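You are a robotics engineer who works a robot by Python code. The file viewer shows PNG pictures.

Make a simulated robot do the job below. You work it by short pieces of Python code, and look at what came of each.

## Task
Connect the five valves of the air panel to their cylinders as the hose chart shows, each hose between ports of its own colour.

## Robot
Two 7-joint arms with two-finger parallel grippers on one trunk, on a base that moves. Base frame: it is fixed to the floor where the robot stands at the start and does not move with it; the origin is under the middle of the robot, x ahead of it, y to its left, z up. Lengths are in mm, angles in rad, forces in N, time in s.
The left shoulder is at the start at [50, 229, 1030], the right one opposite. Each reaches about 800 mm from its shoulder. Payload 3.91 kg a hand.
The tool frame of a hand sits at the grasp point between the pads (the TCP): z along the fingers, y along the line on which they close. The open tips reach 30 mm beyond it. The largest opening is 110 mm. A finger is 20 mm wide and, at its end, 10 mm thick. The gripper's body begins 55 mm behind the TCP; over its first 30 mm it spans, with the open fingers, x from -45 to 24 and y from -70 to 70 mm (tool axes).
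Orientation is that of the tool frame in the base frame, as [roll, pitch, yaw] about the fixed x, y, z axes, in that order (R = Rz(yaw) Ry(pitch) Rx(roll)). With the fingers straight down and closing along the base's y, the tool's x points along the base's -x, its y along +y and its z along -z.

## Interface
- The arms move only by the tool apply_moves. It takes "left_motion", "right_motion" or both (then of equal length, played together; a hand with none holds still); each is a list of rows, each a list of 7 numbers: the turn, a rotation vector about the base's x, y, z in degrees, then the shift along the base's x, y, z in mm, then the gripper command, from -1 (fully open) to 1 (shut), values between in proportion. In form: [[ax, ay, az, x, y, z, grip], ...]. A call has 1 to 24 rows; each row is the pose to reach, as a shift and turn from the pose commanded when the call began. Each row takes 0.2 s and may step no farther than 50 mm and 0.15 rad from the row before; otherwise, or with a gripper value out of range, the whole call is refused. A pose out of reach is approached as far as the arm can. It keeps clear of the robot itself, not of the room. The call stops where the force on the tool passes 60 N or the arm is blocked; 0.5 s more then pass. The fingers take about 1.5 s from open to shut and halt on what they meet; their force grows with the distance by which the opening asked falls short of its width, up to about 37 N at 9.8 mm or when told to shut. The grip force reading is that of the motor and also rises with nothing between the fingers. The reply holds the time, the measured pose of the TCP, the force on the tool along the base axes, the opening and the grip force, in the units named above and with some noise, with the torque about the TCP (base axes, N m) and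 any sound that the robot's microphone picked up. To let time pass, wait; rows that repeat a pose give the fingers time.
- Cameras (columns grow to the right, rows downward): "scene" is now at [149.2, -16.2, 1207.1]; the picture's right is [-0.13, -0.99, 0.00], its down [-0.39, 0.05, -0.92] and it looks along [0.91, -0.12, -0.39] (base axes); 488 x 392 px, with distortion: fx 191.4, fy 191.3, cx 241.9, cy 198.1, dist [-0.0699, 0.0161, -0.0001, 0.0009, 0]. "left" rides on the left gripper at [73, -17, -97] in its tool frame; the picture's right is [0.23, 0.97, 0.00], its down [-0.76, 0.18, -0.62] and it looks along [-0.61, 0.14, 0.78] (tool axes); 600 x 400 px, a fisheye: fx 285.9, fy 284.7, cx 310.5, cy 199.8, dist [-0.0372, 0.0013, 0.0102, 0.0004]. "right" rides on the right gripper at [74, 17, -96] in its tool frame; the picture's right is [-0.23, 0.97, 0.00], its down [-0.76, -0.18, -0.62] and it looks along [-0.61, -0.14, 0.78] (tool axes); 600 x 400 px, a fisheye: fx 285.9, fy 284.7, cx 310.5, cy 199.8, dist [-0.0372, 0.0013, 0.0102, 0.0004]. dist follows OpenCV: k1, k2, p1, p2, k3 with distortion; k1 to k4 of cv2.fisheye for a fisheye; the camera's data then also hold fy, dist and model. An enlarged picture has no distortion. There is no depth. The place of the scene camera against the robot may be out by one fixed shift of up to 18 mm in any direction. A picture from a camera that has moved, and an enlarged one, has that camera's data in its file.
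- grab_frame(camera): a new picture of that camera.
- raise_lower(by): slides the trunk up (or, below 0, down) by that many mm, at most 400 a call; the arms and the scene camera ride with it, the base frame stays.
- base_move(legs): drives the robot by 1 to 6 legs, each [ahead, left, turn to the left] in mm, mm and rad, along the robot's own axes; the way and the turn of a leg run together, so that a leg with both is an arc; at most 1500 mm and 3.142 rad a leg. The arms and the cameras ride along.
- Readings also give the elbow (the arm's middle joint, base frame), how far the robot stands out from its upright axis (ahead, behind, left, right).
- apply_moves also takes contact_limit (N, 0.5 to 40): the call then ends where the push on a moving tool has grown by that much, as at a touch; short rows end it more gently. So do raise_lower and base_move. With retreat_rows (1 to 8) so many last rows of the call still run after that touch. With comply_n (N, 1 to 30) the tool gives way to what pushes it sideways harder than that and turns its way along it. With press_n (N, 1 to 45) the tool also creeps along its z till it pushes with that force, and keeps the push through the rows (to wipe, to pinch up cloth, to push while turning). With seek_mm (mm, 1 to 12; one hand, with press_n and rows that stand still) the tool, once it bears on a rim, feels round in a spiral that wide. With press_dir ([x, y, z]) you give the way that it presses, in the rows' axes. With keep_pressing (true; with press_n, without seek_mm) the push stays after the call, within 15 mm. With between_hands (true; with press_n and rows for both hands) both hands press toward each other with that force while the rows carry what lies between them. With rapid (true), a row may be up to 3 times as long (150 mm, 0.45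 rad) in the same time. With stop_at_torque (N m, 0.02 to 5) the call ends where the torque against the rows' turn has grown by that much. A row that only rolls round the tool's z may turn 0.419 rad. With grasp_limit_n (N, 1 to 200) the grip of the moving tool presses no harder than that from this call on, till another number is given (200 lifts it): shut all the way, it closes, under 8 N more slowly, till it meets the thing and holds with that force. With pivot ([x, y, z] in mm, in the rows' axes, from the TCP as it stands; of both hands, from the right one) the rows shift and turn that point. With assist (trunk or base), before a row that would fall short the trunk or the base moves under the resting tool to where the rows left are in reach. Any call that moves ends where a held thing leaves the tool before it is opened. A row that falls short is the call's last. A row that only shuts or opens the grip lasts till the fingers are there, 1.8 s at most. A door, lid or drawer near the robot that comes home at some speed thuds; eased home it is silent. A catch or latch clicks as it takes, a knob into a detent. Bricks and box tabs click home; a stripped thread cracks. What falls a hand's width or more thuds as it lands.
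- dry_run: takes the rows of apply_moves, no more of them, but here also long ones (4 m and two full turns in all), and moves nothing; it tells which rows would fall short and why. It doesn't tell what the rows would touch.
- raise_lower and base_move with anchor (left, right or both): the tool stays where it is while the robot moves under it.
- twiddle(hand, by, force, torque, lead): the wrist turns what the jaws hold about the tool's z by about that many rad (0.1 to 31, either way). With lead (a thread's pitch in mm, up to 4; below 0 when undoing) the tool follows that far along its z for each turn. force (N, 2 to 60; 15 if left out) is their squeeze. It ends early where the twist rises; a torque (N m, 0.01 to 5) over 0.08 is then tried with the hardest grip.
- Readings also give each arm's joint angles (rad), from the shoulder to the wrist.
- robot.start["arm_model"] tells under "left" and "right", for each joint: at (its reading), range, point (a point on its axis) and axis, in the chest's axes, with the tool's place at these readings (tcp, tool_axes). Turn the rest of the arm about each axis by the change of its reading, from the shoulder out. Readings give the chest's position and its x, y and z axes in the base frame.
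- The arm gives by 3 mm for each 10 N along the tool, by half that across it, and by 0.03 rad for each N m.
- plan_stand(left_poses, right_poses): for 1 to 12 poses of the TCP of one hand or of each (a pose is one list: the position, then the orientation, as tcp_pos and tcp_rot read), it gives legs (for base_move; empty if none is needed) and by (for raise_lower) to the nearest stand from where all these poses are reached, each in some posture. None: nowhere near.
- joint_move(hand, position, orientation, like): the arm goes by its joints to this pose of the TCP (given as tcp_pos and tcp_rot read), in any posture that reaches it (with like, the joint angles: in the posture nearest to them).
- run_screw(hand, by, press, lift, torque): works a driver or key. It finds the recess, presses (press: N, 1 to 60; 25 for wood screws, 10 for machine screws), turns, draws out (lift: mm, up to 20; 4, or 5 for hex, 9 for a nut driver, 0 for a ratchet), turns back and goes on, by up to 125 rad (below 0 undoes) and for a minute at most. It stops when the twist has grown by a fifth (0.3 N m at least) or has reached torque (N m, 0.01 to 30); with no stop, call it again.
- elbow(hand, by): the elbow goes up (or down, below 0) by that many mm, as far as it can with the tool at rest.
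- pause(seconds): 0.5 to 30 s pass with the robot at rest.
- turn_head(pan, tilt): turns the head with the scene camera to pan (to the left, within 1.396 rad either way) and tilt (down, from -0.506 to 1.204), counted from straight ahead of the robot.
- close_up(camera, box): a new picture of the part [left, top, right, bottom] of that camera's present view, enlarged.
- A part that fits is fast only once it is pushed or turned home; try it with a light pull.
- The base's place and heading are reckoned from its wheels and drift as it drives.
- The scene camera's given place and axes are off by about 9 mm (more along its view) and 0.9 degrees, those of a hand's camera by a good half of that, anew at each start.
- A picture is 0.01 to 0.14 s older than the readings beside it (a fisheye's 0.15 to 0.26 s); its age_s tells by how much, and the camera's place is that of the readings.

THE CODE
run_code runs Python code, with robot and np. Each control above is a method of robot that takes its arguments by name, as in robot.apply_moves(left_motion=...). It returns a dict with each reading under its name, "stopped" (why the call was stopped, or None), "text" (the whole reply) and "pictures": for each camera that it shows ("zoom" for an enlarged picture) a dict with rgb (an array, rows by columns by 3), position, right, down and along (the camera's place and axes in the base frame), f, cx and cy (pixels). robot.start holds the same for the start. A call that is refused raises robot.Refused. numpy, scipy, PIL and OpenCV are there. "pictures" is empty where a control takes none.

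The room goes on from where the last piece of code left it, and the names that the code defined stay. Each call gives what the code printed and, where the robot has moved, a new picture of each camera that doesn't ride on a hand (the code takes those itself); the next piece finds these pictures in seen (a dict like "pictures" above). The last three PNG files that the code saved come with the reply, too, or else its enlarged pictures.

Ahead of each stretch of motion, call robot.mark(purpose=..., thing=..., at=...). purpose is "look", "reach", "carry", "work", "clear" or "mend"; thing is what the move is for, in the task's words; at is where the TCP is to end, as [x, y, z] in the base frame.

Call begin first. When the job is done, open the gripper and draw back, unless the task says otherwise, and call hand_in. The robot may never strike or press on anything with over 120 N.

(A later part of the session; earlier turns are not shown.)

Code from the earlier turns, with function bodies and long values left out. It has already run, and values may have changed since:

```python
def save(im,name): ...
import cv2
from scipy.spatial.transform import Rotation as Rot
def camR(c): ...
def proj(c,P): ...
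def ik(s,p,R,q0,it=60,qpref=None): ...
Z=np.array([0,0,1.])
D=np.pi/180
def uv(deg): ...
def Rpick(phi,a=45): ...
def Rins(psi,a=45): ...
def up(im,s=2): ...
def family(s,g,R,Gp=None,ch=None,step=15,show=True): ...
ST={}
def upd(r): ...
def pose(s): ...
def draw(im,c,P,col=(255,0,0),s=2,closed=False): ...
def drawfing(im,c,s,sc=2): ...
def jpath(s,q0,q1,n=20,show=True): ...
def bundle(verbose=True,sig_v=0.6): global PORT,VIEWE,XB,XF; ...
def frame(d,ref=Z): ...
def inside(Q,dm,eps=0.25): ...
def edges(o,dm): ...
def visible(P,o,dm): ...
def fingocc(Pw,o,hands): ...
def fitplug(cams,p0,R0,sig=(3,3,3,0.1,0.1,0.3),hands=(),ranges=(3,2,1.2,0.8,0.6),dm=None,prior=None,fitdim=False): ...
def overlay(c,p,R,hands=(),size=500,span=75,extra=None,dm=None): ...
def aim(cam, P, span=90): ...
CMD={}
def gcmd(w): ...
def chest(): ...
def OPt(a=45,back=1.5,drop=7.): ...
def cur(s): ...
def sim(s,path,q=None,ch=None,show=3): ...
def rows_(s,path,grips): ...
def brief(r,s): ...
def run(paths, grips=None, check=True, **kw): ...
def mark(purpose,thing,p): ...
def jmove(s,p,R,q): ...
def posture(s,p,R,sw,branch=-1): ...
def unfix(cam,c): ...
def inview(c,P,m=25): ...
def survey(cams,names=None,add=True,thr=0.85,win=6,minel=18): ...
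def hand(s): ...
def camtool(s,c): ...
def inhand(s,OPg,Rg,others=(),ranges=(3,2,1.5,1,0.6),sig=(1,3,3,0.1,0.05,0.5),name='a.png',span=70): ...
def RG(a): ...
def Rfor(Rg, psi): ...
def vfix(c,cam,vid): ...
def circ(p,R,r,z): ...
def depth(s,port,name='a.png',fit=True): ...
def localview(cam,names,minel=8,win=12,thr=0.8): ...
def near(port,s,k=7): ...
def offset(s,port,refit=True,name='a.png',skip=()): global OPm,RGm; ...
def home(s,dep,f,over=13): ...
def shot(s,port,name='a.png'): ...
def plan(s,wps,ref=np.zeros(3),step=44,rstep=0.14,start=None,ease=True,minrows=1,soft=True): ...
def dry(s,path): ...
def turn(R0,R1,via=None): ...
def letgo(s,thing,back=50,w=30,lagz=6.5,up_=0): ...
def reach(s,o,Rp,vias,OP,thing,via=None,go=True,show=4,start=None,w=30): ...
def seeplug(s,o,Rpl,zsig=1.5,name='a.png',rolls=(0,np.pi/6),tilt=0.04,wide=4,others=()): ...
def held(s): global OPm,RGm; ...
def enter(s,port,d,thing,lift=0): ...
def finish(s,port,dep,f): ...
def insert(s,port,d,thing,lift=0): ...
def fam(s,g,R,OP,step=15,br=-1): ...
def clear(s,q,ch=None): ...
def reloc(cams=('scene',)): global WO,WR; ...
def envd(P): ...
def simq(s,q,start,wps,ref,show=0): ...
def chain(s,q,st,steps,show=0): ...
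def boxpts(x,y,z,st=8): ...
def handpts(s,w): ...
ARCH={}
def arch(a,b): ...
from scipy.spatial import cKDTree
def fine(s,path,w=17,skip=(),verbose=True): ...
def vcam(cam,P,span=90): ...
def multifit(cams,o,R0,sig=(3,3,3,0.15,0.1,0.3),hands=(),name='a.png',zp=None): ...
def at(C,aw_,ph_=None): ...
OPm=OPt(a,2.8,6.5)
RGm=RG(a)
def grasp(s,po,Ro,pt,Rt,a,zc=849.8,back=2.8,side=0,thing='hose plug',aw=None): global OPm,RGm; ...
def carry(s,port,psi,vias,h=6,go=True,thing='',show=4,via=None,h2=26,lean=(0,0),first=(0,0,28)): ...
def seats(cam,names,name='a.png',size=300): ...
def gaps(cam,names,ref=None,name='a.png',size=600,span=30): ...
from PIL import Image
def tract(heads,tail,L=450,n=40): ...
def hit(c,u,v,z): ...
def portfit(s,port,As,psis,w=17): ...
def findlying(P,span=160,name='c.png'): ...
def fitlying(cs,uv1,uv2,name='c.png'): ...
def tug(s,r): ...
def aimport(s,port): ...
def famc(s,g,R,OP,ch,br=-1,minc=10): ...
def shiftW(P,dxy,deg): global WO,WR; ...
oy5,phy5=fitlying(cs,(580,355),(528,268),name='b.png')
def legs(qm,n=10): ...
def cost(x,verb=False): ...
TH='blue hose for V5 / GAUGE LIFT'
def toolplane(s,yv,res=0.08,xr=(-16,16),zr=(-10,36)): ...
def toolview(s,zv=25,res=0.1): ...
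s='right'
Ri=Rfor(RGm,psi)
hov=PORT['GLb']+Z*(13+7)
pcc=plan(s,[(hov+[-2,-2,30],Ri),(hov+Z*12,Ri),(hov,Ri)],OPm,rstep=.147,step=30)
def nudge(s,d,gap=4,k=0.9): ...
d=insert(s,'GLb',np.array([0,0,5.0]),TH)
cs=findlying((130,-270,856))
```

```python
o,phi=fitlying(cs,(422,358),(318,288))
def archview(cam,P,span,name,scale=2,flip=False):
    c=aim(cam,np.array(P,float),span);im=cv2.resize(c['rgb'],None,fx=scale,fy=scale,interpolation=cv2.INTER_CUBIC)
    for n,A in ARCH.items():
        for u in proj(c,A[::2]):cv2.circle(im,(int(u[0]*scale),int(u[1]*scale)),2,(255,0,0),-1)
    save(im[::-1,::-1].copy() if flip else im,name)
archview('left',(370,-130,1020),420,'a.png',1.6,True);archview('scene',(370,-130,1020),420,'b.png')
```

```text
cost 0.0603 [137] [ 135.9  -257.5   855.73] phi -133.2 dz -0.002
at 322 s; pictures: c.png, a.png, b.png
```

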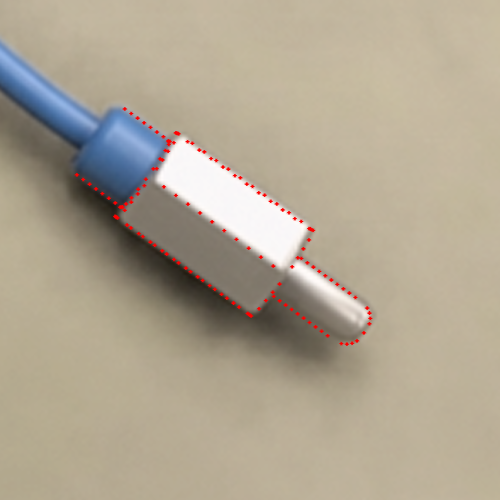

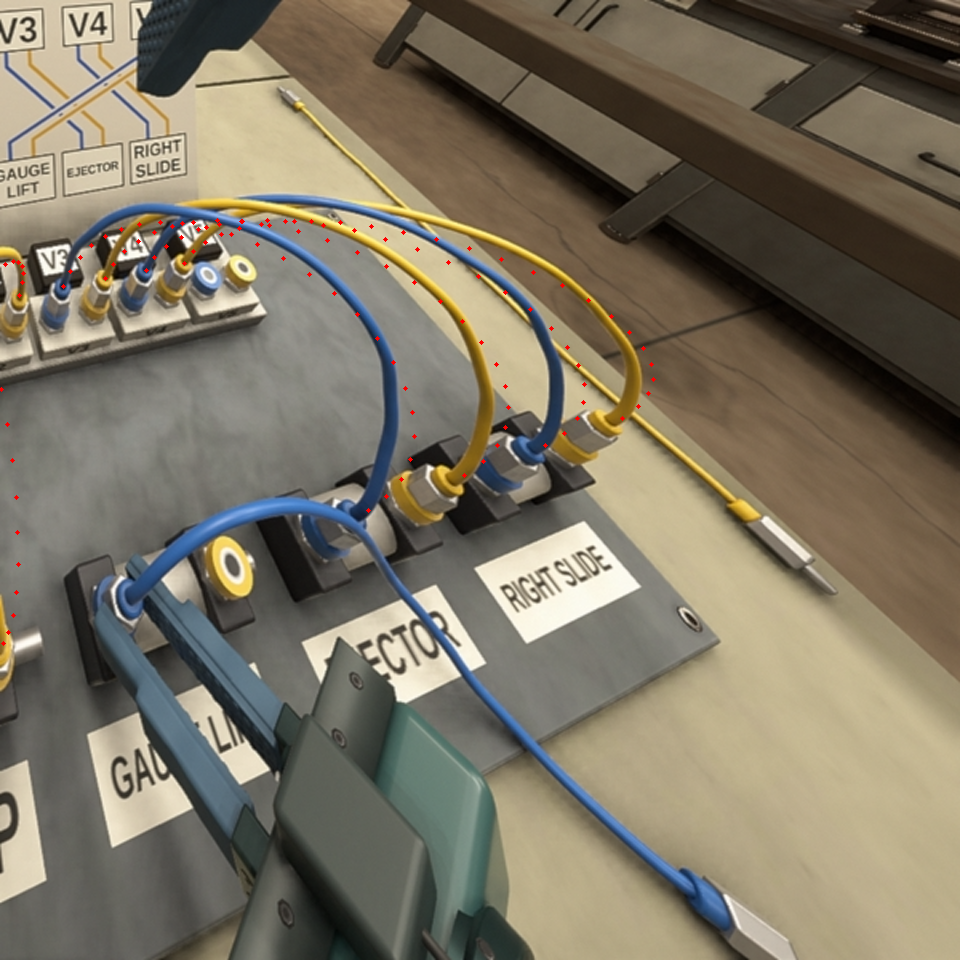

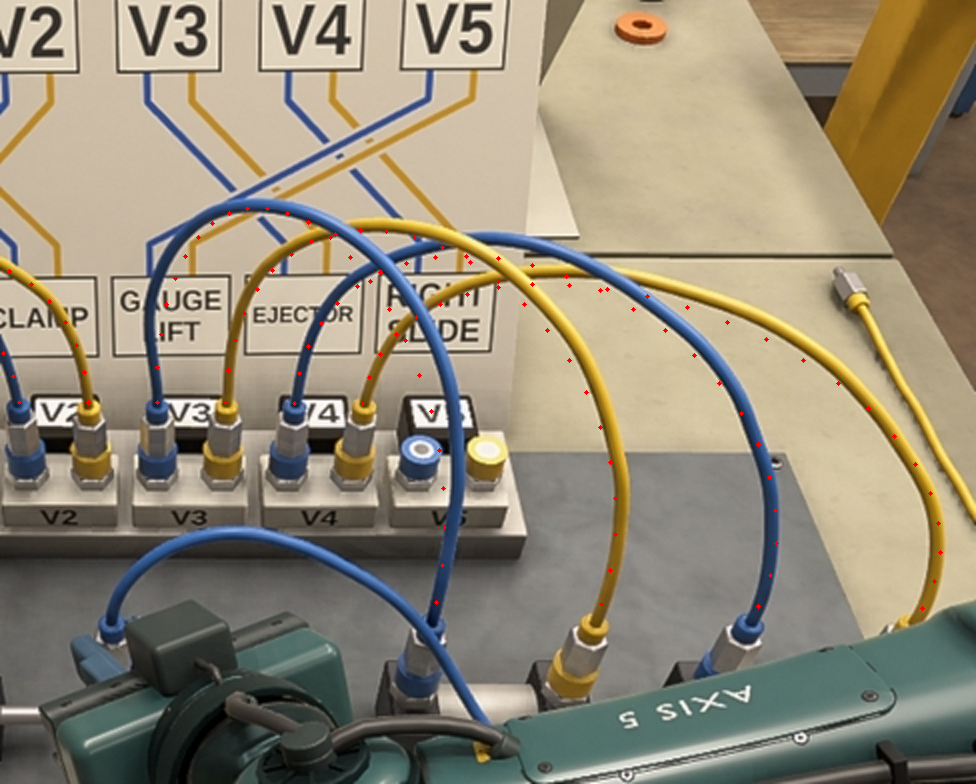

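```python
for n in('V3b','V3y','V4b','V4y'):
    A=arch(n,{'V3b':'EJb','V3y':'EJy','V4b':'RSb','V4y':'RSy'}[n]);ARCH[n]=A+np.clip(A[:,2:3]-957,0,None)/160*[14,-8,0];print(n,ARCH[n][ARCH[n][:,2].argmax()].round())
def armarch(s,path,q,ch=None):
    ch=chest() if ch is None else ch;AP=np.vstack(list(ARCH.values()));an=np.repeat(list(ARCH),[len(v) for v in ARCH.values()]);tr=cKDTree(AP);out=[]
    for i,(p,R) in enumerate(path):
        q,ep,er,pts=ik(s,p-ch,R,q);t=np.linspace(0,1,7)[:,None];P=np.vstack([pts[3]+(pts[5]-pts[3])*t,pts[5]+R[:,2]*np.array([[50.],[90]])])+ch
        dd,j=tr.query(P);dd=dd-np.array([67,58,50,45,45,45,55,45,45]);k=dd.argmin();out.append((int(dd[k]),int(k),str(an[j[k]])))
    print('   arm-arch',[(i,)+o_ for i,o_ in enumerate(out) if o_[0]<15])
a=38;Rp=Rpick(phi,a);OP=OPt(a,3.5)
pc,Rc=cur(s);st=(pc-Z*1-Rc[:,2]*40,Rc);T2=turn(Rc,Rp)
vv=[((222,10,1000),.12),((178,-45,1020),.45),((160,-165,965),.88)]
p2=plan(s,[(np.array(p,float),T2(t)) for p,t in vv]+[(o-Rp[:,2]*28+Z*14,Rp),(o,Rp)],OP,start=st,rstep=.147);q4=sim(s,p2,show=4);fine(s,p2,30)
for psi in(80,88):
    print('psi',psi);R5=Rins(psi,a);Rv=Rot.from_rotvec(np.cross(uv(250),-Z)*32*D).as_matrix()@Rpick(250,a);T3=turn(Rp,R5,Rv);hv=PORT['V5b']+Z*20
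    v5=[((o[0]+3,o[1]+3,890),.03),((185,-225,1040),.25),((270,-205,1130),.42),((385,-200,1140),.55),((468,-200,1095),.7),((465,-185,1005),.92),((443,-142,972),1)]
    p3=plan(s,[(np.array(p,float),T3(t)) for p,t in v5]+[(hv,R5)],OP,start=p2[-1],rstep=.147);pe=p3+[(p3[-1][0]-Z*25,R5)];q5=sim(s,pe,q=q4,show=3);fine(s,p3+[(p3[-1][0]-Z*20,R5)],17,skip=('V5b',));armarch(s,pe,q4)
```

```text
V3b [ 382.  -54. 1115.]
V3y [ 380. -108. 1104.]
V4b [ 379. -160. 1090.]
V4y [ 377. -214. 1074.]
3 [ 185.  -15. 1050.] [ 1.43  0.49 -1.7   2.3   0.8  -1.43  1.33] [ 152. -350. 1236.] 0.0
7 [ 176.  -75. 1046.] [ 1.53  0.52 -1.67  2.09  1.44 -1.56  0.9 ] [ 150. -360. 1264.] 0.0
11 [ 175. -174.  972.] [ 1.43  0.56 -1.85  1.79  1.59 -1.74  0.48] [ 142. -370. 1233.] 0.0
15 [ 157. -236.  880.] [ 1.27  0.59 -1.99  1.63  1.47 -1.65  0.32] [ 126. -379. 1191.] 0.1
16 [ 156. -236.  879.] [ 1.27  0.59 -1.99  1.63  1.47 -1.65  0.32] [ 126. -379. 1190.] 0.0
rows 17 clear {'table': 49, 'rail': 96, 'wall': 509, 'chart': 275, 'panel': 22, 'self': 55} err 0.1
   fine {'body-hose': (15, 'V3y', 14)}
psi 80
2 [ 170. -222.  986.] [ 1.48  0.71 -1.88  1.9   1.55 -1.74  0.3 ] [ 118. -410. 1249.] 0.0
5 [ 213. -201. 1101.] [ 1.69  0.74 -1.7   1.92  1.7  -1.82  0.11] [ 113. -417. 1303.] 0.0
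8 [ 310. -190. 1170.] [ 1.76  0.65 -1.59  1.57  1.7  -1.8  -0.26] [ 126. -394. 1326.] 0.0
11 [ 432. -196. 1165.] [ 1.68  0.46 -1.52  0.95  1.69 -1.63 -0.76] [ 157. -342. 1311.] 0.1
14 [ 466. -206. 1086.] [ 1.44  0.51 -1.35  0.77  1.86 -1.37 -1.12] [ 151. -356. 1246.] 0.1
17 [ 439. -164. 1002.] [ 1.12  0.55 -1.17  0.86  2.09 -1.15 -1.4 ] [ 122. -370. 1166.] 0.1
20 [ 433. -152.  975.] [ 1.08  0.53 -1.17  0.85  2.08 -1.11 -1.43] [ 120. -362. 1153.] 0.0
21 [ 433. -152.  950.] [ 1.05  0.49 -1.17  0.77  2.09 -1.1  -1.5 ] [ 121. -351. 1143.] 0.0
rows 22 clear {'table': 76, 'rail': 92, 'wall': 654, 'chart': 82, 'panel': 33, 'self': 89} err 0.1
   fine {'fing-port': (15, 'V5y', 21), 'fing-block': (13, '', 21), 'body-hose': (0, 'V4y', 16)}
   arm-arch [(17, 11, 8, 'V4y'), (18, 10, 8, 'V4y'), (19, 12, 7, 'V4y'), (20, 13, 7, 'V4y'), (21, -1, 5, 'V4y')]
psi 88
2 [ 170. -222.  986.] [ 1.48  0.71 -1.88  1.9   1.55 -1.74  0.3 ] [ 118. -410. 1250.] 0.0
5 [ 214. -201. 1102.] [ 1.69  0.74 -1.7   1.92  1.7  -1.82  0.11] [ 113. -417. 1304.] 0.0
8 [ 312. -190. 1170.] [ 1.76  0.65 -1.59  1.56  1.7  -1.8  -0.28] [ 127. -393. 1326.] 0.0
11 [ 435. -196. 1163.] [ 1.68  0.44 -1.52  0.9   1.7  -1.64 -0.81] [ 159. -337. 1310.] 0.1
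14 [ 467. -206. 1085.] [ 1.45  0.44 -1.35  0.63  1.88 -1.45 -1.26] [ 160. -336. 1248.] 0.1
17 [ 442. -165. 1002.] [ 1.18  0.43 -1.16  0.61  2.1  -1.34 -1.59] [ 142. -336. 1174.] 0.0
20 [ 436. -153.  975.] [ 1.13  0.41 -1.17  0.6   2.1  -1.3  -1.62] [ 140. -328. 1161.] 0.0
21 [ 436. -153.  950.] [ 1.12  0.34 -1.16  0.46  2.1  -1.31 -1.71] [ 144. -309. 1155.] 0.1
rows 22 clear {'table': 76, 'rail': 97, 'wall': 653, 'chart': 71, 'panel': 33, 'self': 78} err 0.2
   fine {'fing-port': (16, 'V5y', 21), 'fing-block': (13, '', 21), 'body-hose': (-1, 'V4y', 17)}
   arm-arch [(21, 0, 4, 'V4y')]
at 322 s; pictures: none, as the robot has not moved
```

```python
r=letgo(s,TH,back=40,lagz=1.5,w=28)
gaps(s,['GLb','CLy','EJb'],ref=['GLy','V5b','V5y'],name='b.png')
r=reach(s,o,Rp,vv,OP,TH,show=0)
po,Ro,pt,Rt=seeplug(s,o,frame(uv(phi)),zsig=2)
```

```text
right t 323.2 tcp [242.3  10.5 974.3] F [ 0.7  1.2 -0.2] w 27.7 gf 0.0 q [ 1.16  0.47 -1.9   2.08 -0.06 -1.22  1.63] el [ 129. -343. 1159.] ch [-178.3    7.1 1277.3] stop None
  >> right joints allow a turn about the tool's z of: [2.618, -5.411]
   err [-0.1 -1.1  1.2] [ 0.22 -0.09 -0.09]
right 1 mean off [ 7.14 -1.63  0.  ]
  view ['GLy'] [-0.18  0.84 -1.82] [0.01 0.04 0.02] res 0.1
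rows 16 clear {'table': 85, 'rail': 110, 'wall': 509, 'chart': 280, 'panel': 32, 'self': 55} err 0.1
DRY every row is in reach
right t 326.7 tcp [ 169.5 -225.   911.7] F [-0.1  0.4  0.5] w 29.7 gf 0.2 q [ 1.31  0.57 -1.94  1.64  1.51 -1.73  0.32] el [ 130. -377. 1203.] ch [-178.4    7.9 1280.4] stop None
  >> right joints allow a turn about the tool's z of: [2.618, -3.316]
   err [ 1.3 -1.8 -3.2] [-0.12  0.27 -0.11]
  cost 0.0496 [119] [ 134.85 -258.94  857.43] phi -132.2 dz 0.017 roll -2
at 327 s; pictures: scene, ports.png, b.png, a.png
```

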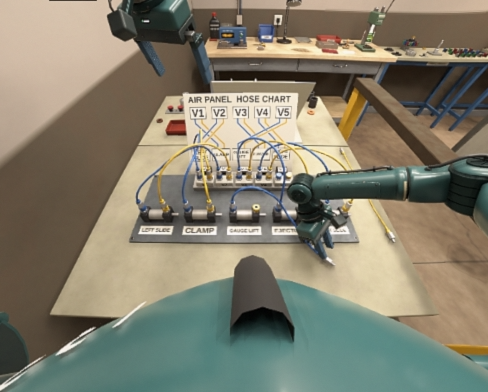

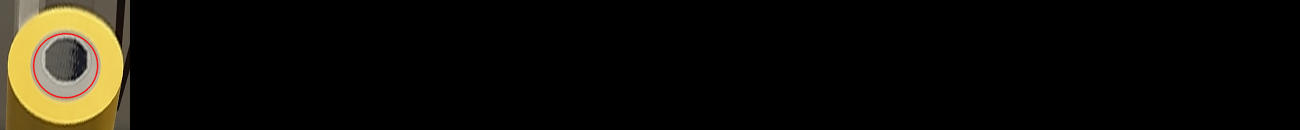

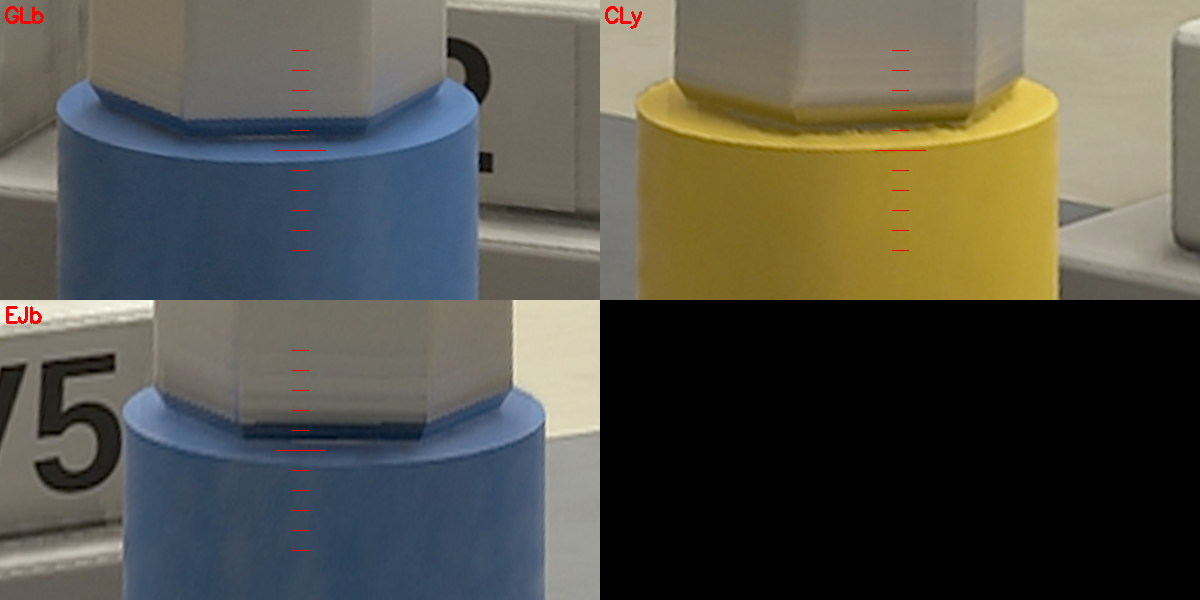

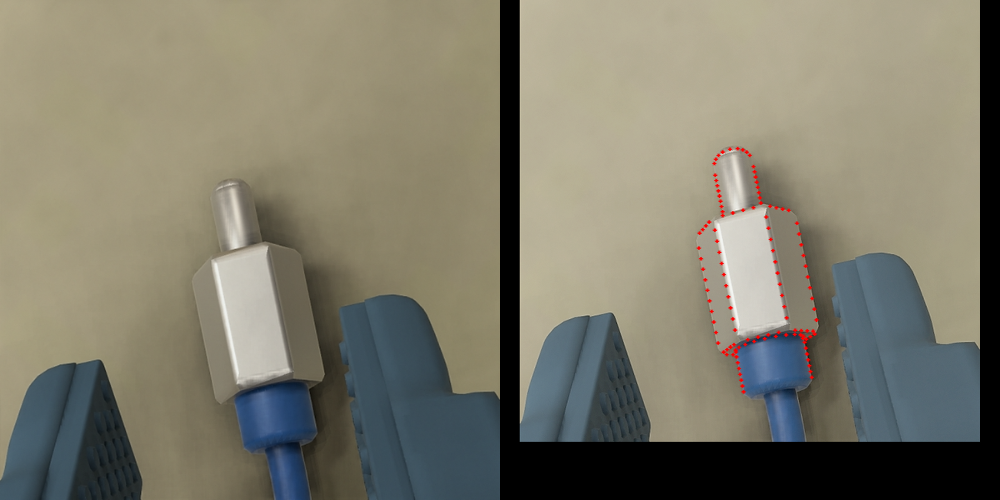

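```python
r=grasp(s,po,Ro,pt,Rt,38,back=3.8,zc=849.6,thing=TH)
assert 16<ST[s+'_gripper_width']<18
def overpath(port,psi,v5,h=7):
    pc,Rc=cur(s);o1=pc+Rc@OPm;R5=Rfor(RGm,psi);aa=np.arctan2(RGm[2,2],RGm[0,2])/D
    Rv=Rot.from_rotvec(np.cross(uv(250),-Z)*32*D).as_matrix()@Rpick(250,aa);T3=turn(Rc,R5,Rv);hv=PORT[port]+Z*(13+h)
    p3=plan(s,[(o1+[2,2,30],T3(.03))]+[(np.array(p,float),T3(t)) for p,t in v5]+[(hv,R5)],OPm,rstep=.147,step=40);pe=p3+[(p3[-1][0]-Z*25,R5)]
    sim(s,pe,show=3);fine(s,p3+[(p3[-1][0]-Z*20,R5)],17,skip=(port,));armarch(s,pe,np.array(ST[s+'_joint angles']));dry(s,pe)
    return p3
v5=[((180,-225,1035),.25),((265,-205,1120),.42),((385,-195,1130),.55),((468,-195,1085),.7),((466,-182,995),.93),((443,-141,964),1)]
p3=overpath('V5b',84,v5)
G0=PORT['GLb']+Z*32
print([int(np.linalg.norm(p+R@(OPm-RGm[:,2]*33)-G0)) for p,R in p3])
```

```text
shift [-13.94 -10.56 -33.67] turn [ 0.11 -0.22  0.98]
right t 328.0 tcp [ 155.6 -233.4  879.5] F [1.2 0.4 4.1] w 29.7 gf 0.2 q [ 1.25  0.58 -1.96  1.63  1.44 -1.66  0.31] el [ 125. -375. 1189.] ch [-178.6    8.3 1280.5] stop None
  >> right joints allow a turn about the tool's z of: [2.618, -3.316]
   err [ 1.4  0.4 -1.7] [-0.07  0.08 -0.2 ]
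right t 328.7 tcp [ 155.5 -234.8  878.4] F [-0.2  0.4  0.8] w 16.8 gf 37.0 q [ 1.27  0.58 -1.99  1.64  1.46 -1.65  0.32] el [ 126. -377. 1193.] ch [-178.7    6.2 1279.5] stop None
  >> right joints allow a turn about the tool's z of: [2.618, -3.316]
   err [ 1.3 -1.  -3.8] [-0.07  0.08 -0.2 ]
  held [11.03 -0.06 36.85] [ 0.79 -0.    0.61] cost 0.062 axis over corner 7.5
2 [ 165. -222.  980.] [ 1.47  0.71 -1.89  1.91  1.54 -1.73  0.3 ] [ 117. -410. 1248.] 0.0
5 [ 204. -201. 1086.] [ 1.66  0.74 -1.72  1.95  1.67 -1.8   0.14] [ 112. -418. 1298.] 0.0
8 [ 288. -188. 1157.] [ 1.75  0.67 -1.61  1.66  1.7  -1.79 -0.18] [ 122. -400. 1324.] 0.0
11 [ 402. -186. 1166.] [ 1.7   0.5  -1.55  1.13  1.68 -1.67 -0.62] [ 151. -354. 1317.] 0.0
14 [ 468. -199. 1106.] [ 1.52  0.42 -1.41  0.69  1.8  -1.46 -1.08] [ 162. -331. 1268.] 0.1
17 [ 460. -193. 1020.] [ 1.25  0.45 -1.21  0.57  2.04 -1.33 -1.5 ] [ 147. -339. 1195.] 0.1
20 [ 435. -152.  977.] [ 1.1   0.47 -1.17  0.73  2.09 -1.2  -1.52] [ 129. -347. 1158.] 0.0
22 [ 435. -152.  951.] [ 1.08  0.42 -1.16  0.63  2.1  -1.2  -1.6 ] [ 131. -332. 1149.] 0.0
rows 23 clear {'table': 78, 'rail': 98, 'wall': 652, 'chart': 77, 'panel': 36, 'self': 86} err 0.2
   fine {'fing-port': (17, 'V5y', 22), 'fing-block': (15, '', 22), 'body-hose': (0, 'V4y', 18)}
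   arm-arch [(22, 3, 4, 'V4y')]
DRY every row is in reach
[308, 295, 283, 273, 267, 267, 270, 276, 278, 282, 290, 303, 313, 319, 311, 300, 289, 273, 237, 222, 219, 218]
at 329 s; pictures: scene, a.png
```

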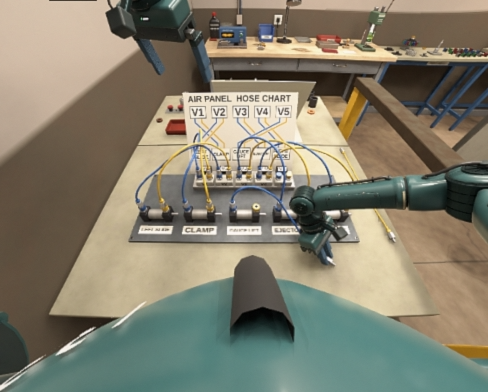

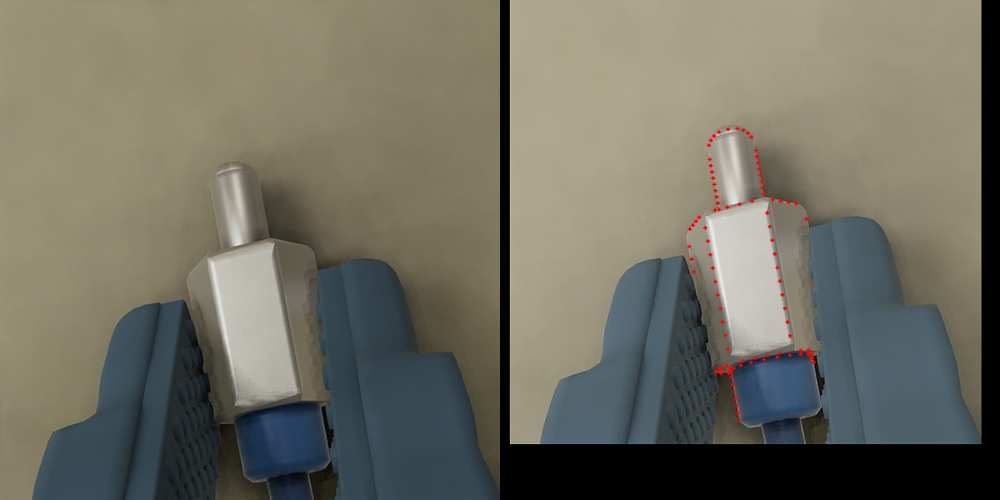

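```python
CMD[s]=None
v5=[((180,-225,1035),.25),((265,-205,1120),.42),((385,-195,1130),.55),((468,-195,1085),.7),((466,-182,997),.93),((443,-141,966),1)]
p3=overpath('V5b',84,v5,h=8)
mark('carry',TH,p3[-1][0]);r=run({s:p3[:15]})
c=aim('left',np.array([370,-100,1060.]),420);Image.fromarray(c['rgb'][::-1,::-1]).resize((900,900),Image.LANCZOS).save('a.png')
c=aim('scene',np.array([370,-110,1050.]),460);save(up(c['rgb'],2),'b.png')
```

```text
2 [ 166. -223.  977.] [ 1.46  0.7  -1.89  1.9   1.53 -1.73  0.3 ] [ 118. -409. 1246.] 0.0
5 [ 203. -201. 1084.] [ 1.66  0.74 -1.73  1.95  1.67 -1.8   0.15] [ 112. -418. 1297.] 0.0
8 [ 286. -188. 1157.] [ 1.75  0.67 -1.61  1.67  1.7  -1.8  -0.18] [ 122. -400. 1324.] 0.0
11 [ 401. -186. 1166.] [ 1.7   0.5  -1.55  1.13  1.68 -1.67 -0.61] [ 150. -354. 1317.] 0.0
14 [ 468. -199. 1106.] [ 1.52  0.42 -1.41  0.69  1.8  -1.46 -1.08] [ 162. -331. 1268.] 0.1
17 [ 460. -193. 1021.] [ 1.25  0.45 -1.21  0.58  2.04 -1.33 -1.49] [ 146. -341. 1196.] 0.1
20 [ 435. -152.  978.] [ 1.1   0.47 -1.17  0.74  2.09 -1.2  -1.52] [ 129. -347. 1159.] 0.0
22 [ 435. -152.  952.] [ 1.08  0.42 -1.16  0.64  2.1  -1.2  -1.6 ] [ 131. -333. 1150.] 0.0
rows 23 clear {'table': 74, 'rail': 98, 'wall': 652, 'chart': 77, 'panel': 33, 'self': 86} err 0.2
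   fine {'fing-port': (17, 'V5y', 22), 'fing-block': (15, '', 22), 'body-hose': (0, 'V4y', 18)}
   arm-arch [(22, 4, 4, 'V4y')]
DRY every row is in reach
right t 332.3 tcp [ 468.6 -200.9 1110.1] F [-0.4 -0.2 -0.9] w 16.8 gf 36.6 q [ 1.52  0.41 -1.41  0.67  1.8  -1.47 -1.1 ] el [ 164. -330. 1270.] ch [-178.1    7.4 1279.5] stop None
  >> right joints allow a turn about the tool's z of: [4.189, -1.92]
   err [ 0.5 -2.2  3.7] [ 0.07 -0.16  0.27]
at 332 s; pictures: scene, a.png, b.png
```

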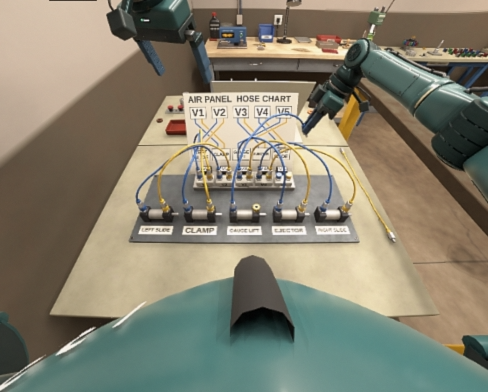

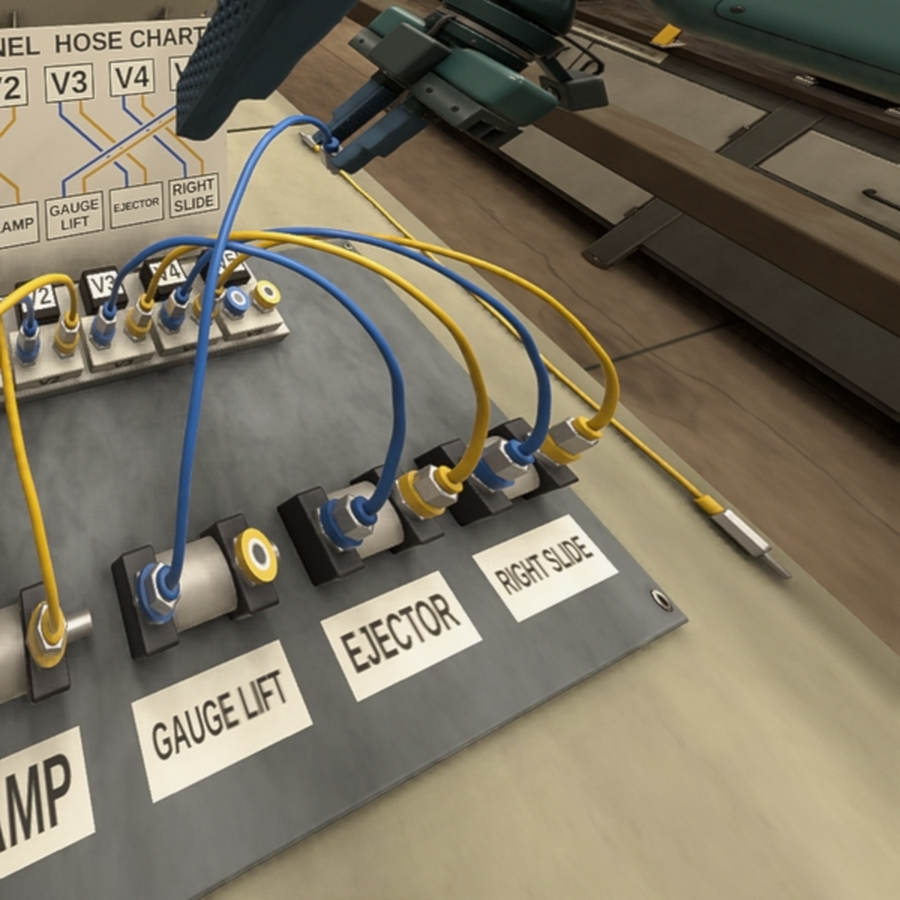

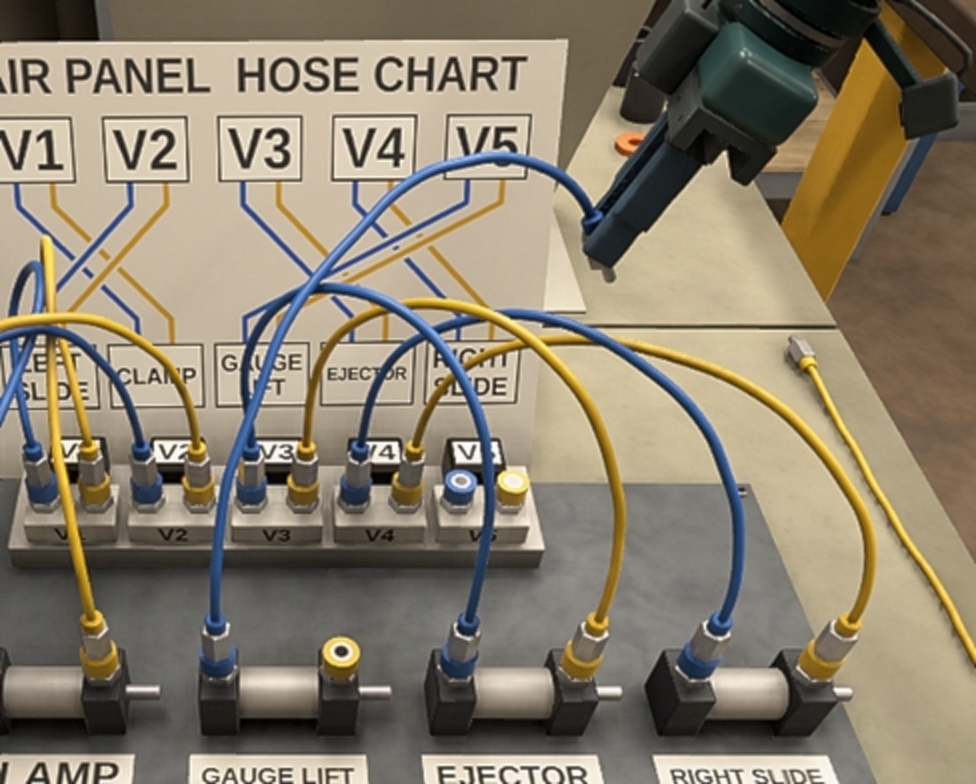

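```python
r=run({s:p3[15:]})
c=aim('scene',np.array([370,-110,1030.]),460);save(up(c['rgb'],2),'b.png')
d=aimport(s,'V5b')
```

```text
right t 334.2 tcp [ 434.3 -150.7  978.2] F [ 0.   0.5 -0.4] w 16.7 gf 37.5 q [ 1.1   0.47 -1.16  0.75  2.08 -1.19 -1.52] el [ 129. -346. 1159.] ch [-178.     6.9 1279.8] stop None
  >> right joints allow a turn about the tool's z of: [4.712, -1.396]
   err [-0.5  1.2  1.1] [-0.4  -0.23  0.26]
right 2 mean off [-0.43  1.1   0.  ]
  view ['V5b', 'V5y'] [ 0.6  -0.12 -0.44] [-0.02 -0.   -0.02] res 0.2
right 2 mean off [-0.43  1.1   0.  ]
  view ['V5b', 'V5y'] [ 0.6  -0.12 -0.44] [-0.02 -0.   -0.02] res 0.2
  in hand [11.72  0.09 36.11] [ 0.81 -0.    0.59] cost 0.044
  tip - port [ 0.91 -2.    8.87] dir [ 0.   -0.04 -1.  ]
at 334 s; pictures: scene, b.png, ports.png, a.png
```

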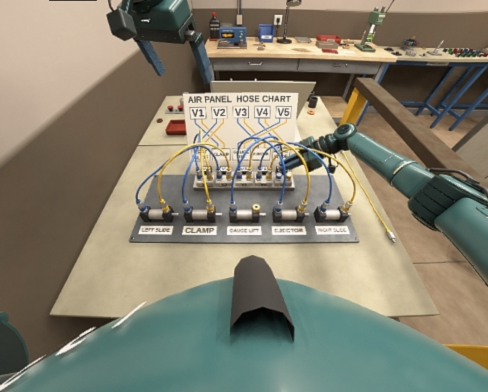

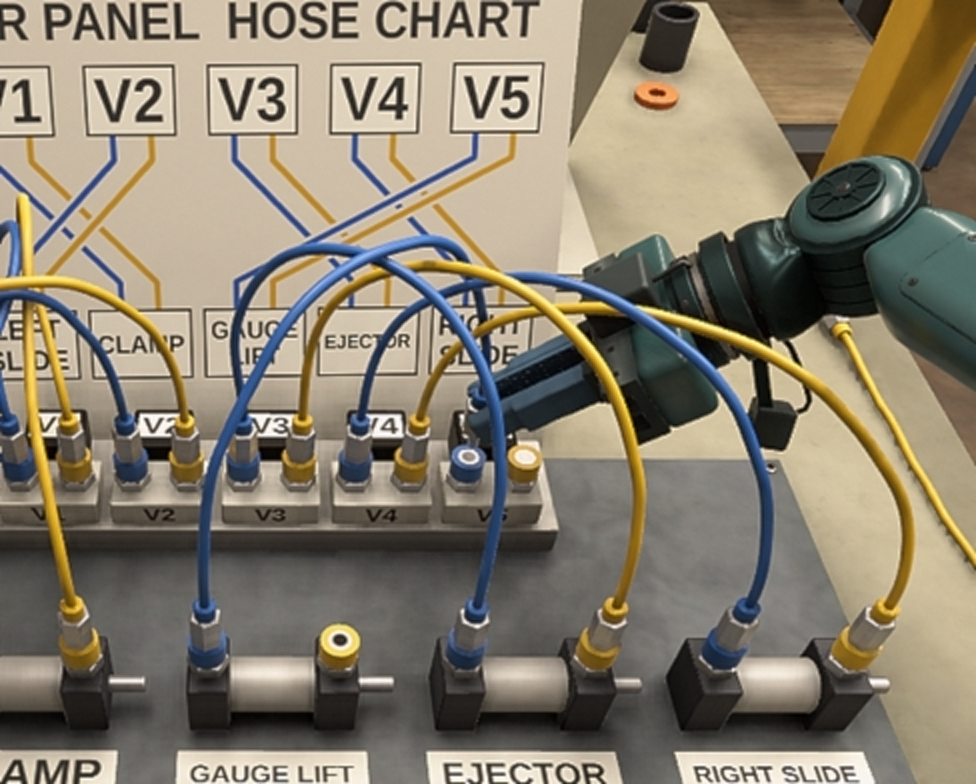

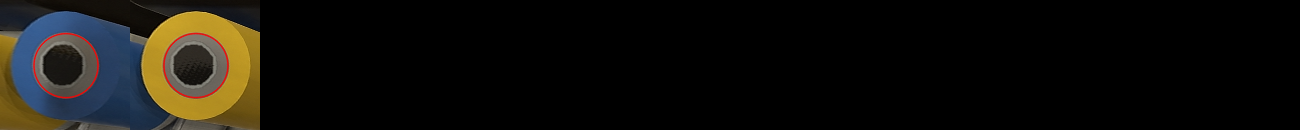

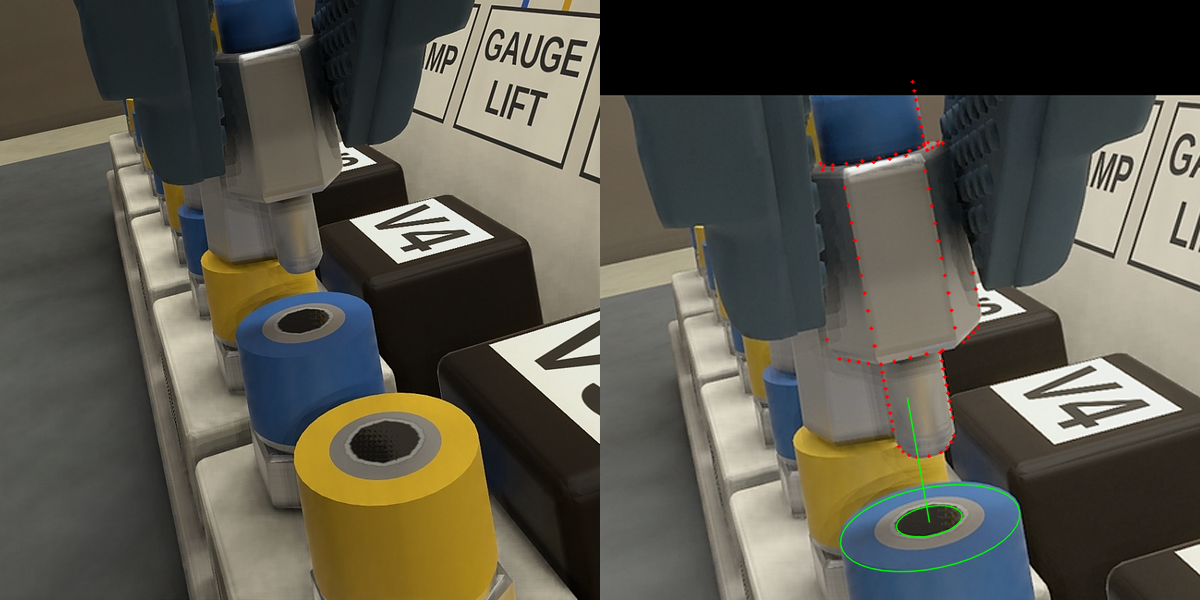

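```python
def crosscheck(cam,port,refs,name='c.png'):
    e=localview(cam,refs);P=PORT[port]+Z*8;c=aim(cam,P,50);c['position']=c['position']+e[:3];c['right'],c['down'],c['along']=(Rot.from_rotvec(e[3:]).as_matrix()@camR(c)).T
    ys=np.arange(22,-22,-.07);zs=np.arange(32,-14,-.07);A,B=np.meshgrid(ys,zs);Q=PORT[port]+np.stack([0*A,A,B],-1).reshape(-1,3)
    U=proj(c,Q).reshape(*A.shape,2).astype(np.float32);im=cv2.remap(c['rgb'],U[...,0],U[...,1],cv2.INTER_CUBIC)
    for y in(-10.7,-3.5,0,3.5,10.7):im[::5,int((22-y)/.07)]=(255,0,0)
    save(im,name)
crosscheck('scene','V5b',['V5y','V5b','GLy'])
```

```text
scene 3 mean off [-1.07  0.52  0.  ]
  view ['V5y', 'V5b', 'GLy'] [ 0.72 -0.4   0.04] [-0.   -0.02 -0.01] res 0.5
at 334 s; pictures: ports.png, c.png
```

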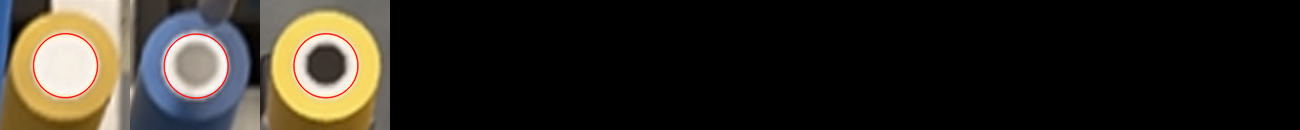

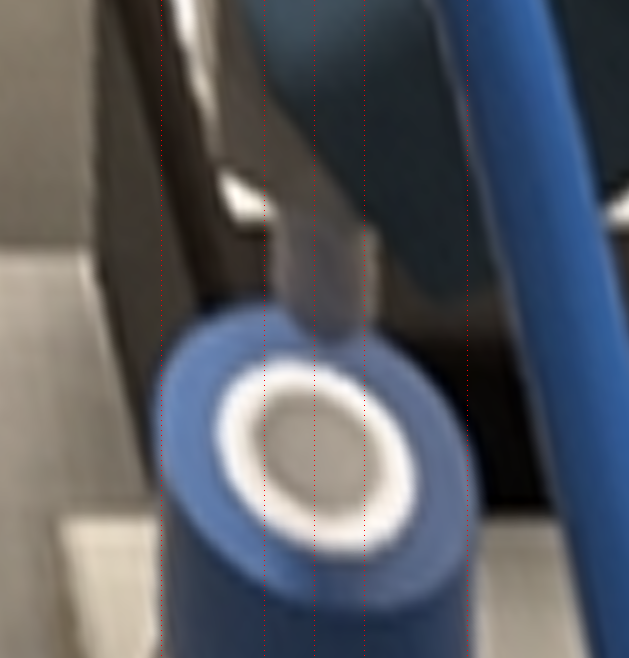

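```python
d=insert(s,'V5b',np.array([0.8,-1.1,8.7]),TH)
```

```text
right t 335.6 tcp [ 432.2 -150.   966.9] F [1.  1.4 0.4] w 16.8 gf 36.7 q [ 1.08  0.46 -1.15  0.72  2.08 -1.19 -1.55] el [ 125. -344. 1151.] ch [-178.1    7.  1279.9] stop None
  >> right joints allow a turn about the tool's z of: [4.712, -1.396]
   err [-1.8  0.8  4. ] [-0.13 -0.43  0.09]
entered 3.3 F [1.  1.4 0.4]
right t 337.4 tcp [ 432.4 -151.4  954.8] F [-2.8 -0.6 21.6] w 16.8 gf 37.4 q [ 1.07  0.41 -1.12  0.6   2.09 -1.23 -1.63] el [ 130. -329. 1146.] ch [-180.1    8.7 1279.9] stop None
  >> right joints allow a turn about the tool's z of: [4.712, -1.396]
  >> heard: snap
   err [-1.7 -0.7 15.3] [ 1.36 -0.44  0.26]
right t 338.2 tcp [ 433.2 -149.5  955.9] F [  7.3   2.8 -11.4] w 16.8 gf 37.1 q [ 1.06  0.45 -1.14  0.71  2.05 -1.18 -1.55] el [ 125. -341. 1147.] ch [-177.5    7.7 1279.1] stop None
  >> right joints allow a turn about the tool's z of: [4.712, -1.396]
   err [-0.8  1.3 -3.6] [-0.68 -0.13 -0.17]
SEATED V5b
at 338 s; pictures: scene, a.png
```

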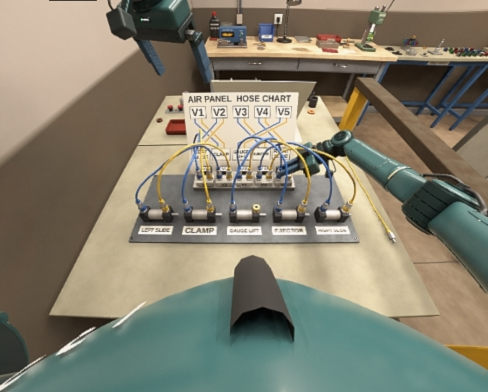

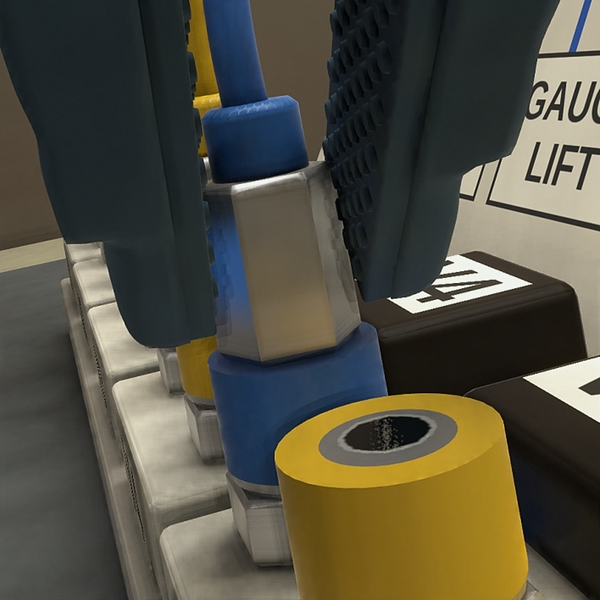

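```python
ARCH['V5b']=arch('V5b','GLb')
cs=findlying((200,-470,856),span=200,name='b.png')
p5,R5_=multifit([aim('scene',oy5,80)],oy5,frame(uv(182)),zp=(856,1,.03),name='c.png');oy5=np.array([p5[0],p5[1],856.])
a=33;phi=190;Rp=Rpick(phi,a);OP=OPt(a,3.5);o=oy5+uv(phi-90)*24
pc,Rc=cur(s);pr0=pc-Z*4;st=(pr0-Rc[:,2]*32,Rc)
Rv=Rot.from_rotvec(np.cross(uv(235),-Z)*30*D).as_matrix()@Rpick(235,36);T2=turn(Rc,Rp,Rv)
pre=o-Rp[:,2]*28+Z*14-Rp@OP
wv=[((462,-215,1010),.06),((466,-250,1090),.3),((420,-330,1120),.55),((310,-420,1070),.85),((262,-448,980),.98)]
pw=plan(s,[(np.array(p,float),T2(t)) for p,t in wv]+[(pre,Rp)],start=st,rstep=.147,step=42);pe=pw+[(o-Rp@OP,Rp)]
sim(s,[st]+pe,show=3);fine(s,pw[:12],26);fine(s,pe[12:],79);armarch(s,pe,np.array(ST[s+'_joint angles']))
```

```text
cost 0.0803 [101] [ 208.63 -488.31  855.66] phi -178.1 dz -0.003
2 [ 462. -216. 1012.] [ 1.25  0.45 -1.18  0.52  2.   -1.35 -1.5 ] [ 147. -340. 1194.] 0.2
5 [ 466. -242. 1079.] [ 1.46  0.5  -1.38  0.71  1.78 -1.43 -1.02] [ 153. -353. 1253.] 0.1
8 [ 445. -295. 1114.] [ 1.61  0.5  -1.55  0.73  1.61 -1.64 -0.75] [ 154. -353. 1289.] 0.0
11 [ 380. -369. 1110.] [ 1.63  0.67 -1.65  0.93  1.56 -1.82 -0.46] [ 127. -399. 1293.] 0.0
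14 [ 297. -428. 1054.] [ 1.54  0.88 -1.71  1.1   1.59 -1.88 -0.15] [  85. -448. 1269.] 0.0
17 [ 253. -454.  946.] [ 1.32  0.89 -1.76  1.01  1.61 -1.73 -0.06] [  77. -449. 1223.] 0.0
20 [ 247. -457.  917.] [ 1.26  0.85 -1.77  0.94  1.61 -1.68 -0.08] [  79. -442. 1209.] 0.0
21 [ 232. -460.  880.] [ 1.19  0.84 -1.78  0.91  1.61 -1.6  -0.09] [  76. -440. 1193.] 0.0
rows 22 clear {'table': 56, 'rail': 0, 'wall': 760, 'chart': 83, 'panel': 36, 'self': 93} err 0.2
   fine {'body-hose': (6, 'V4y', 0)}
   fine {}
   arm-arch []
at 338 s; pictures: b.png, c.png
```

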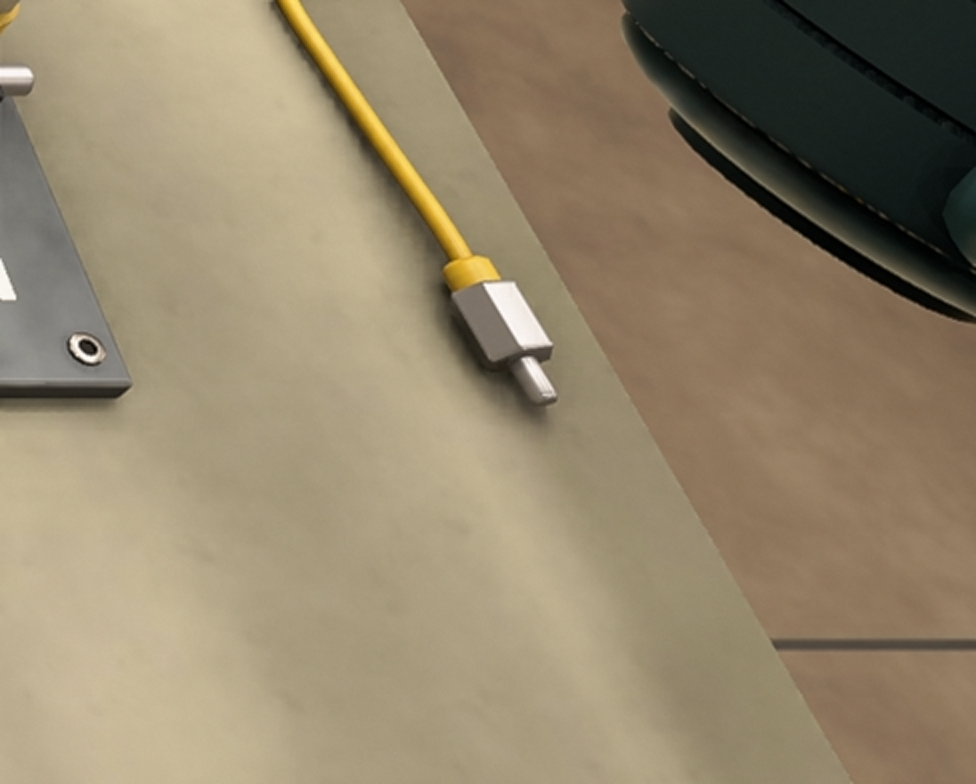

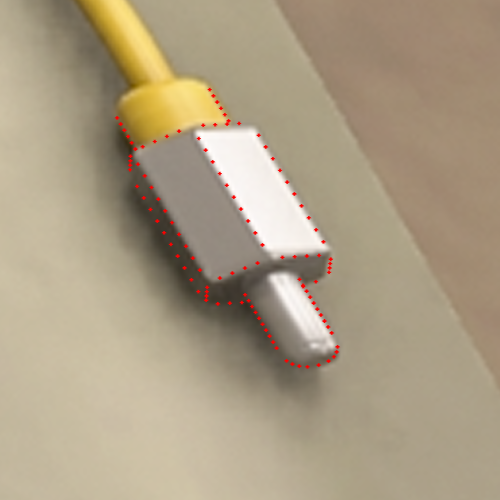

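```python
def railrows(s,path,q=None,ch=None):
    q=np.array(ST[s+'_joint angles'] if q is None else q);ch=chest() if ch is None else ch;out=[]
    for p,R in path:
        q,ep,er,pts=ik(s,p-ch,R,q);e,el=clear(s,q,ch);out.append(int(e['rail']))
    print('   rail',out)
o=oy5+uv(phi-90)*26;pre=o-Rp[:,2]*28+Z*14-Rp@OP
wv=[((462,-215,1010),.06),((466,-250,1090),.3),((420,-325,1120),.55),((310,-405,1075),.85),((258,-432,975),.98)]
pw=plan(s,[(np.array(p,float),T2(t)) for p,t in wv]+[(pre,Rp)],start=st,rstep=.147,step=42);pe=pw+[(o-Rp@OP,Rp)]
sim(s,[st]+pe,show=0);fine(s,pw[:12],26);fine(s,pe[12:],83);armarch(s,pe,np.array(ST[s+'_joint angles']));railrows(s,pe)
```

```text
rows 22 clear {'table': 56, 'rail': 9, 'wall': 760, 'chart': 84, 'panel': 34, 'self': 93} err 0.2
   fine {'body-hose': (6, 'V4y', 0)}
   fine {}
   arm-arch []
   rail [113, 115, 130, 139, 155, 166, 172, 176, 167, 148, 121, 94, 67, 42, 30, 20, 9, 14, 18, 19, 17]
at 338 s; pictures: none, as the robot has not moved
```

```python
def railview(cam,P,span,flip):
    c=aim(cam,np.array(P,float),span);im=cv2.resize(c['rgb'],None,fx=1.5,fy=1.5,interpolation=cv2.INTER_CUBIC)
    for z in(1040,1100):
        for u in proj(c,np.array([[x,-515,z] for x in range(0,900,15)],float)):cv2.circle(im,(int(u[0]*1.5),int(u[1]*1.5)),2,(255,0,0),-1)
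    return im[::-1,::-1].copy() if flip else im
save(railview('left',(300,-515,1070),400,True),'a.png');save(railview('scene',(420,-515,1070),500,False),'b.png')
wv=[((462,-215,1010),.06),((466,-250,1090),.3),((420,-325,1120),.55),((310,-402,1075),.85),((260,-426,968),.98)]
pw=plan(s,[(np.array(p,float),T2(t)) for p,t in wv]+[(pre,Rp)],start=st,rstep=.147,step=42);pe=pw+[(o-Rp@OP,Rp)]
fine(s,pe[12:],83);railrows(s,pe)
```

```text
fine {'body-hose': (20, 'V4y', 3)}
   rail [113, 115, 130, 140, 156, 166, 172, 176, 167, 148, 122, 94, 68, 45, 36, 27, 14, 15, 18, 19, 17]
at 338 s; pictures: a.png, b.png
```

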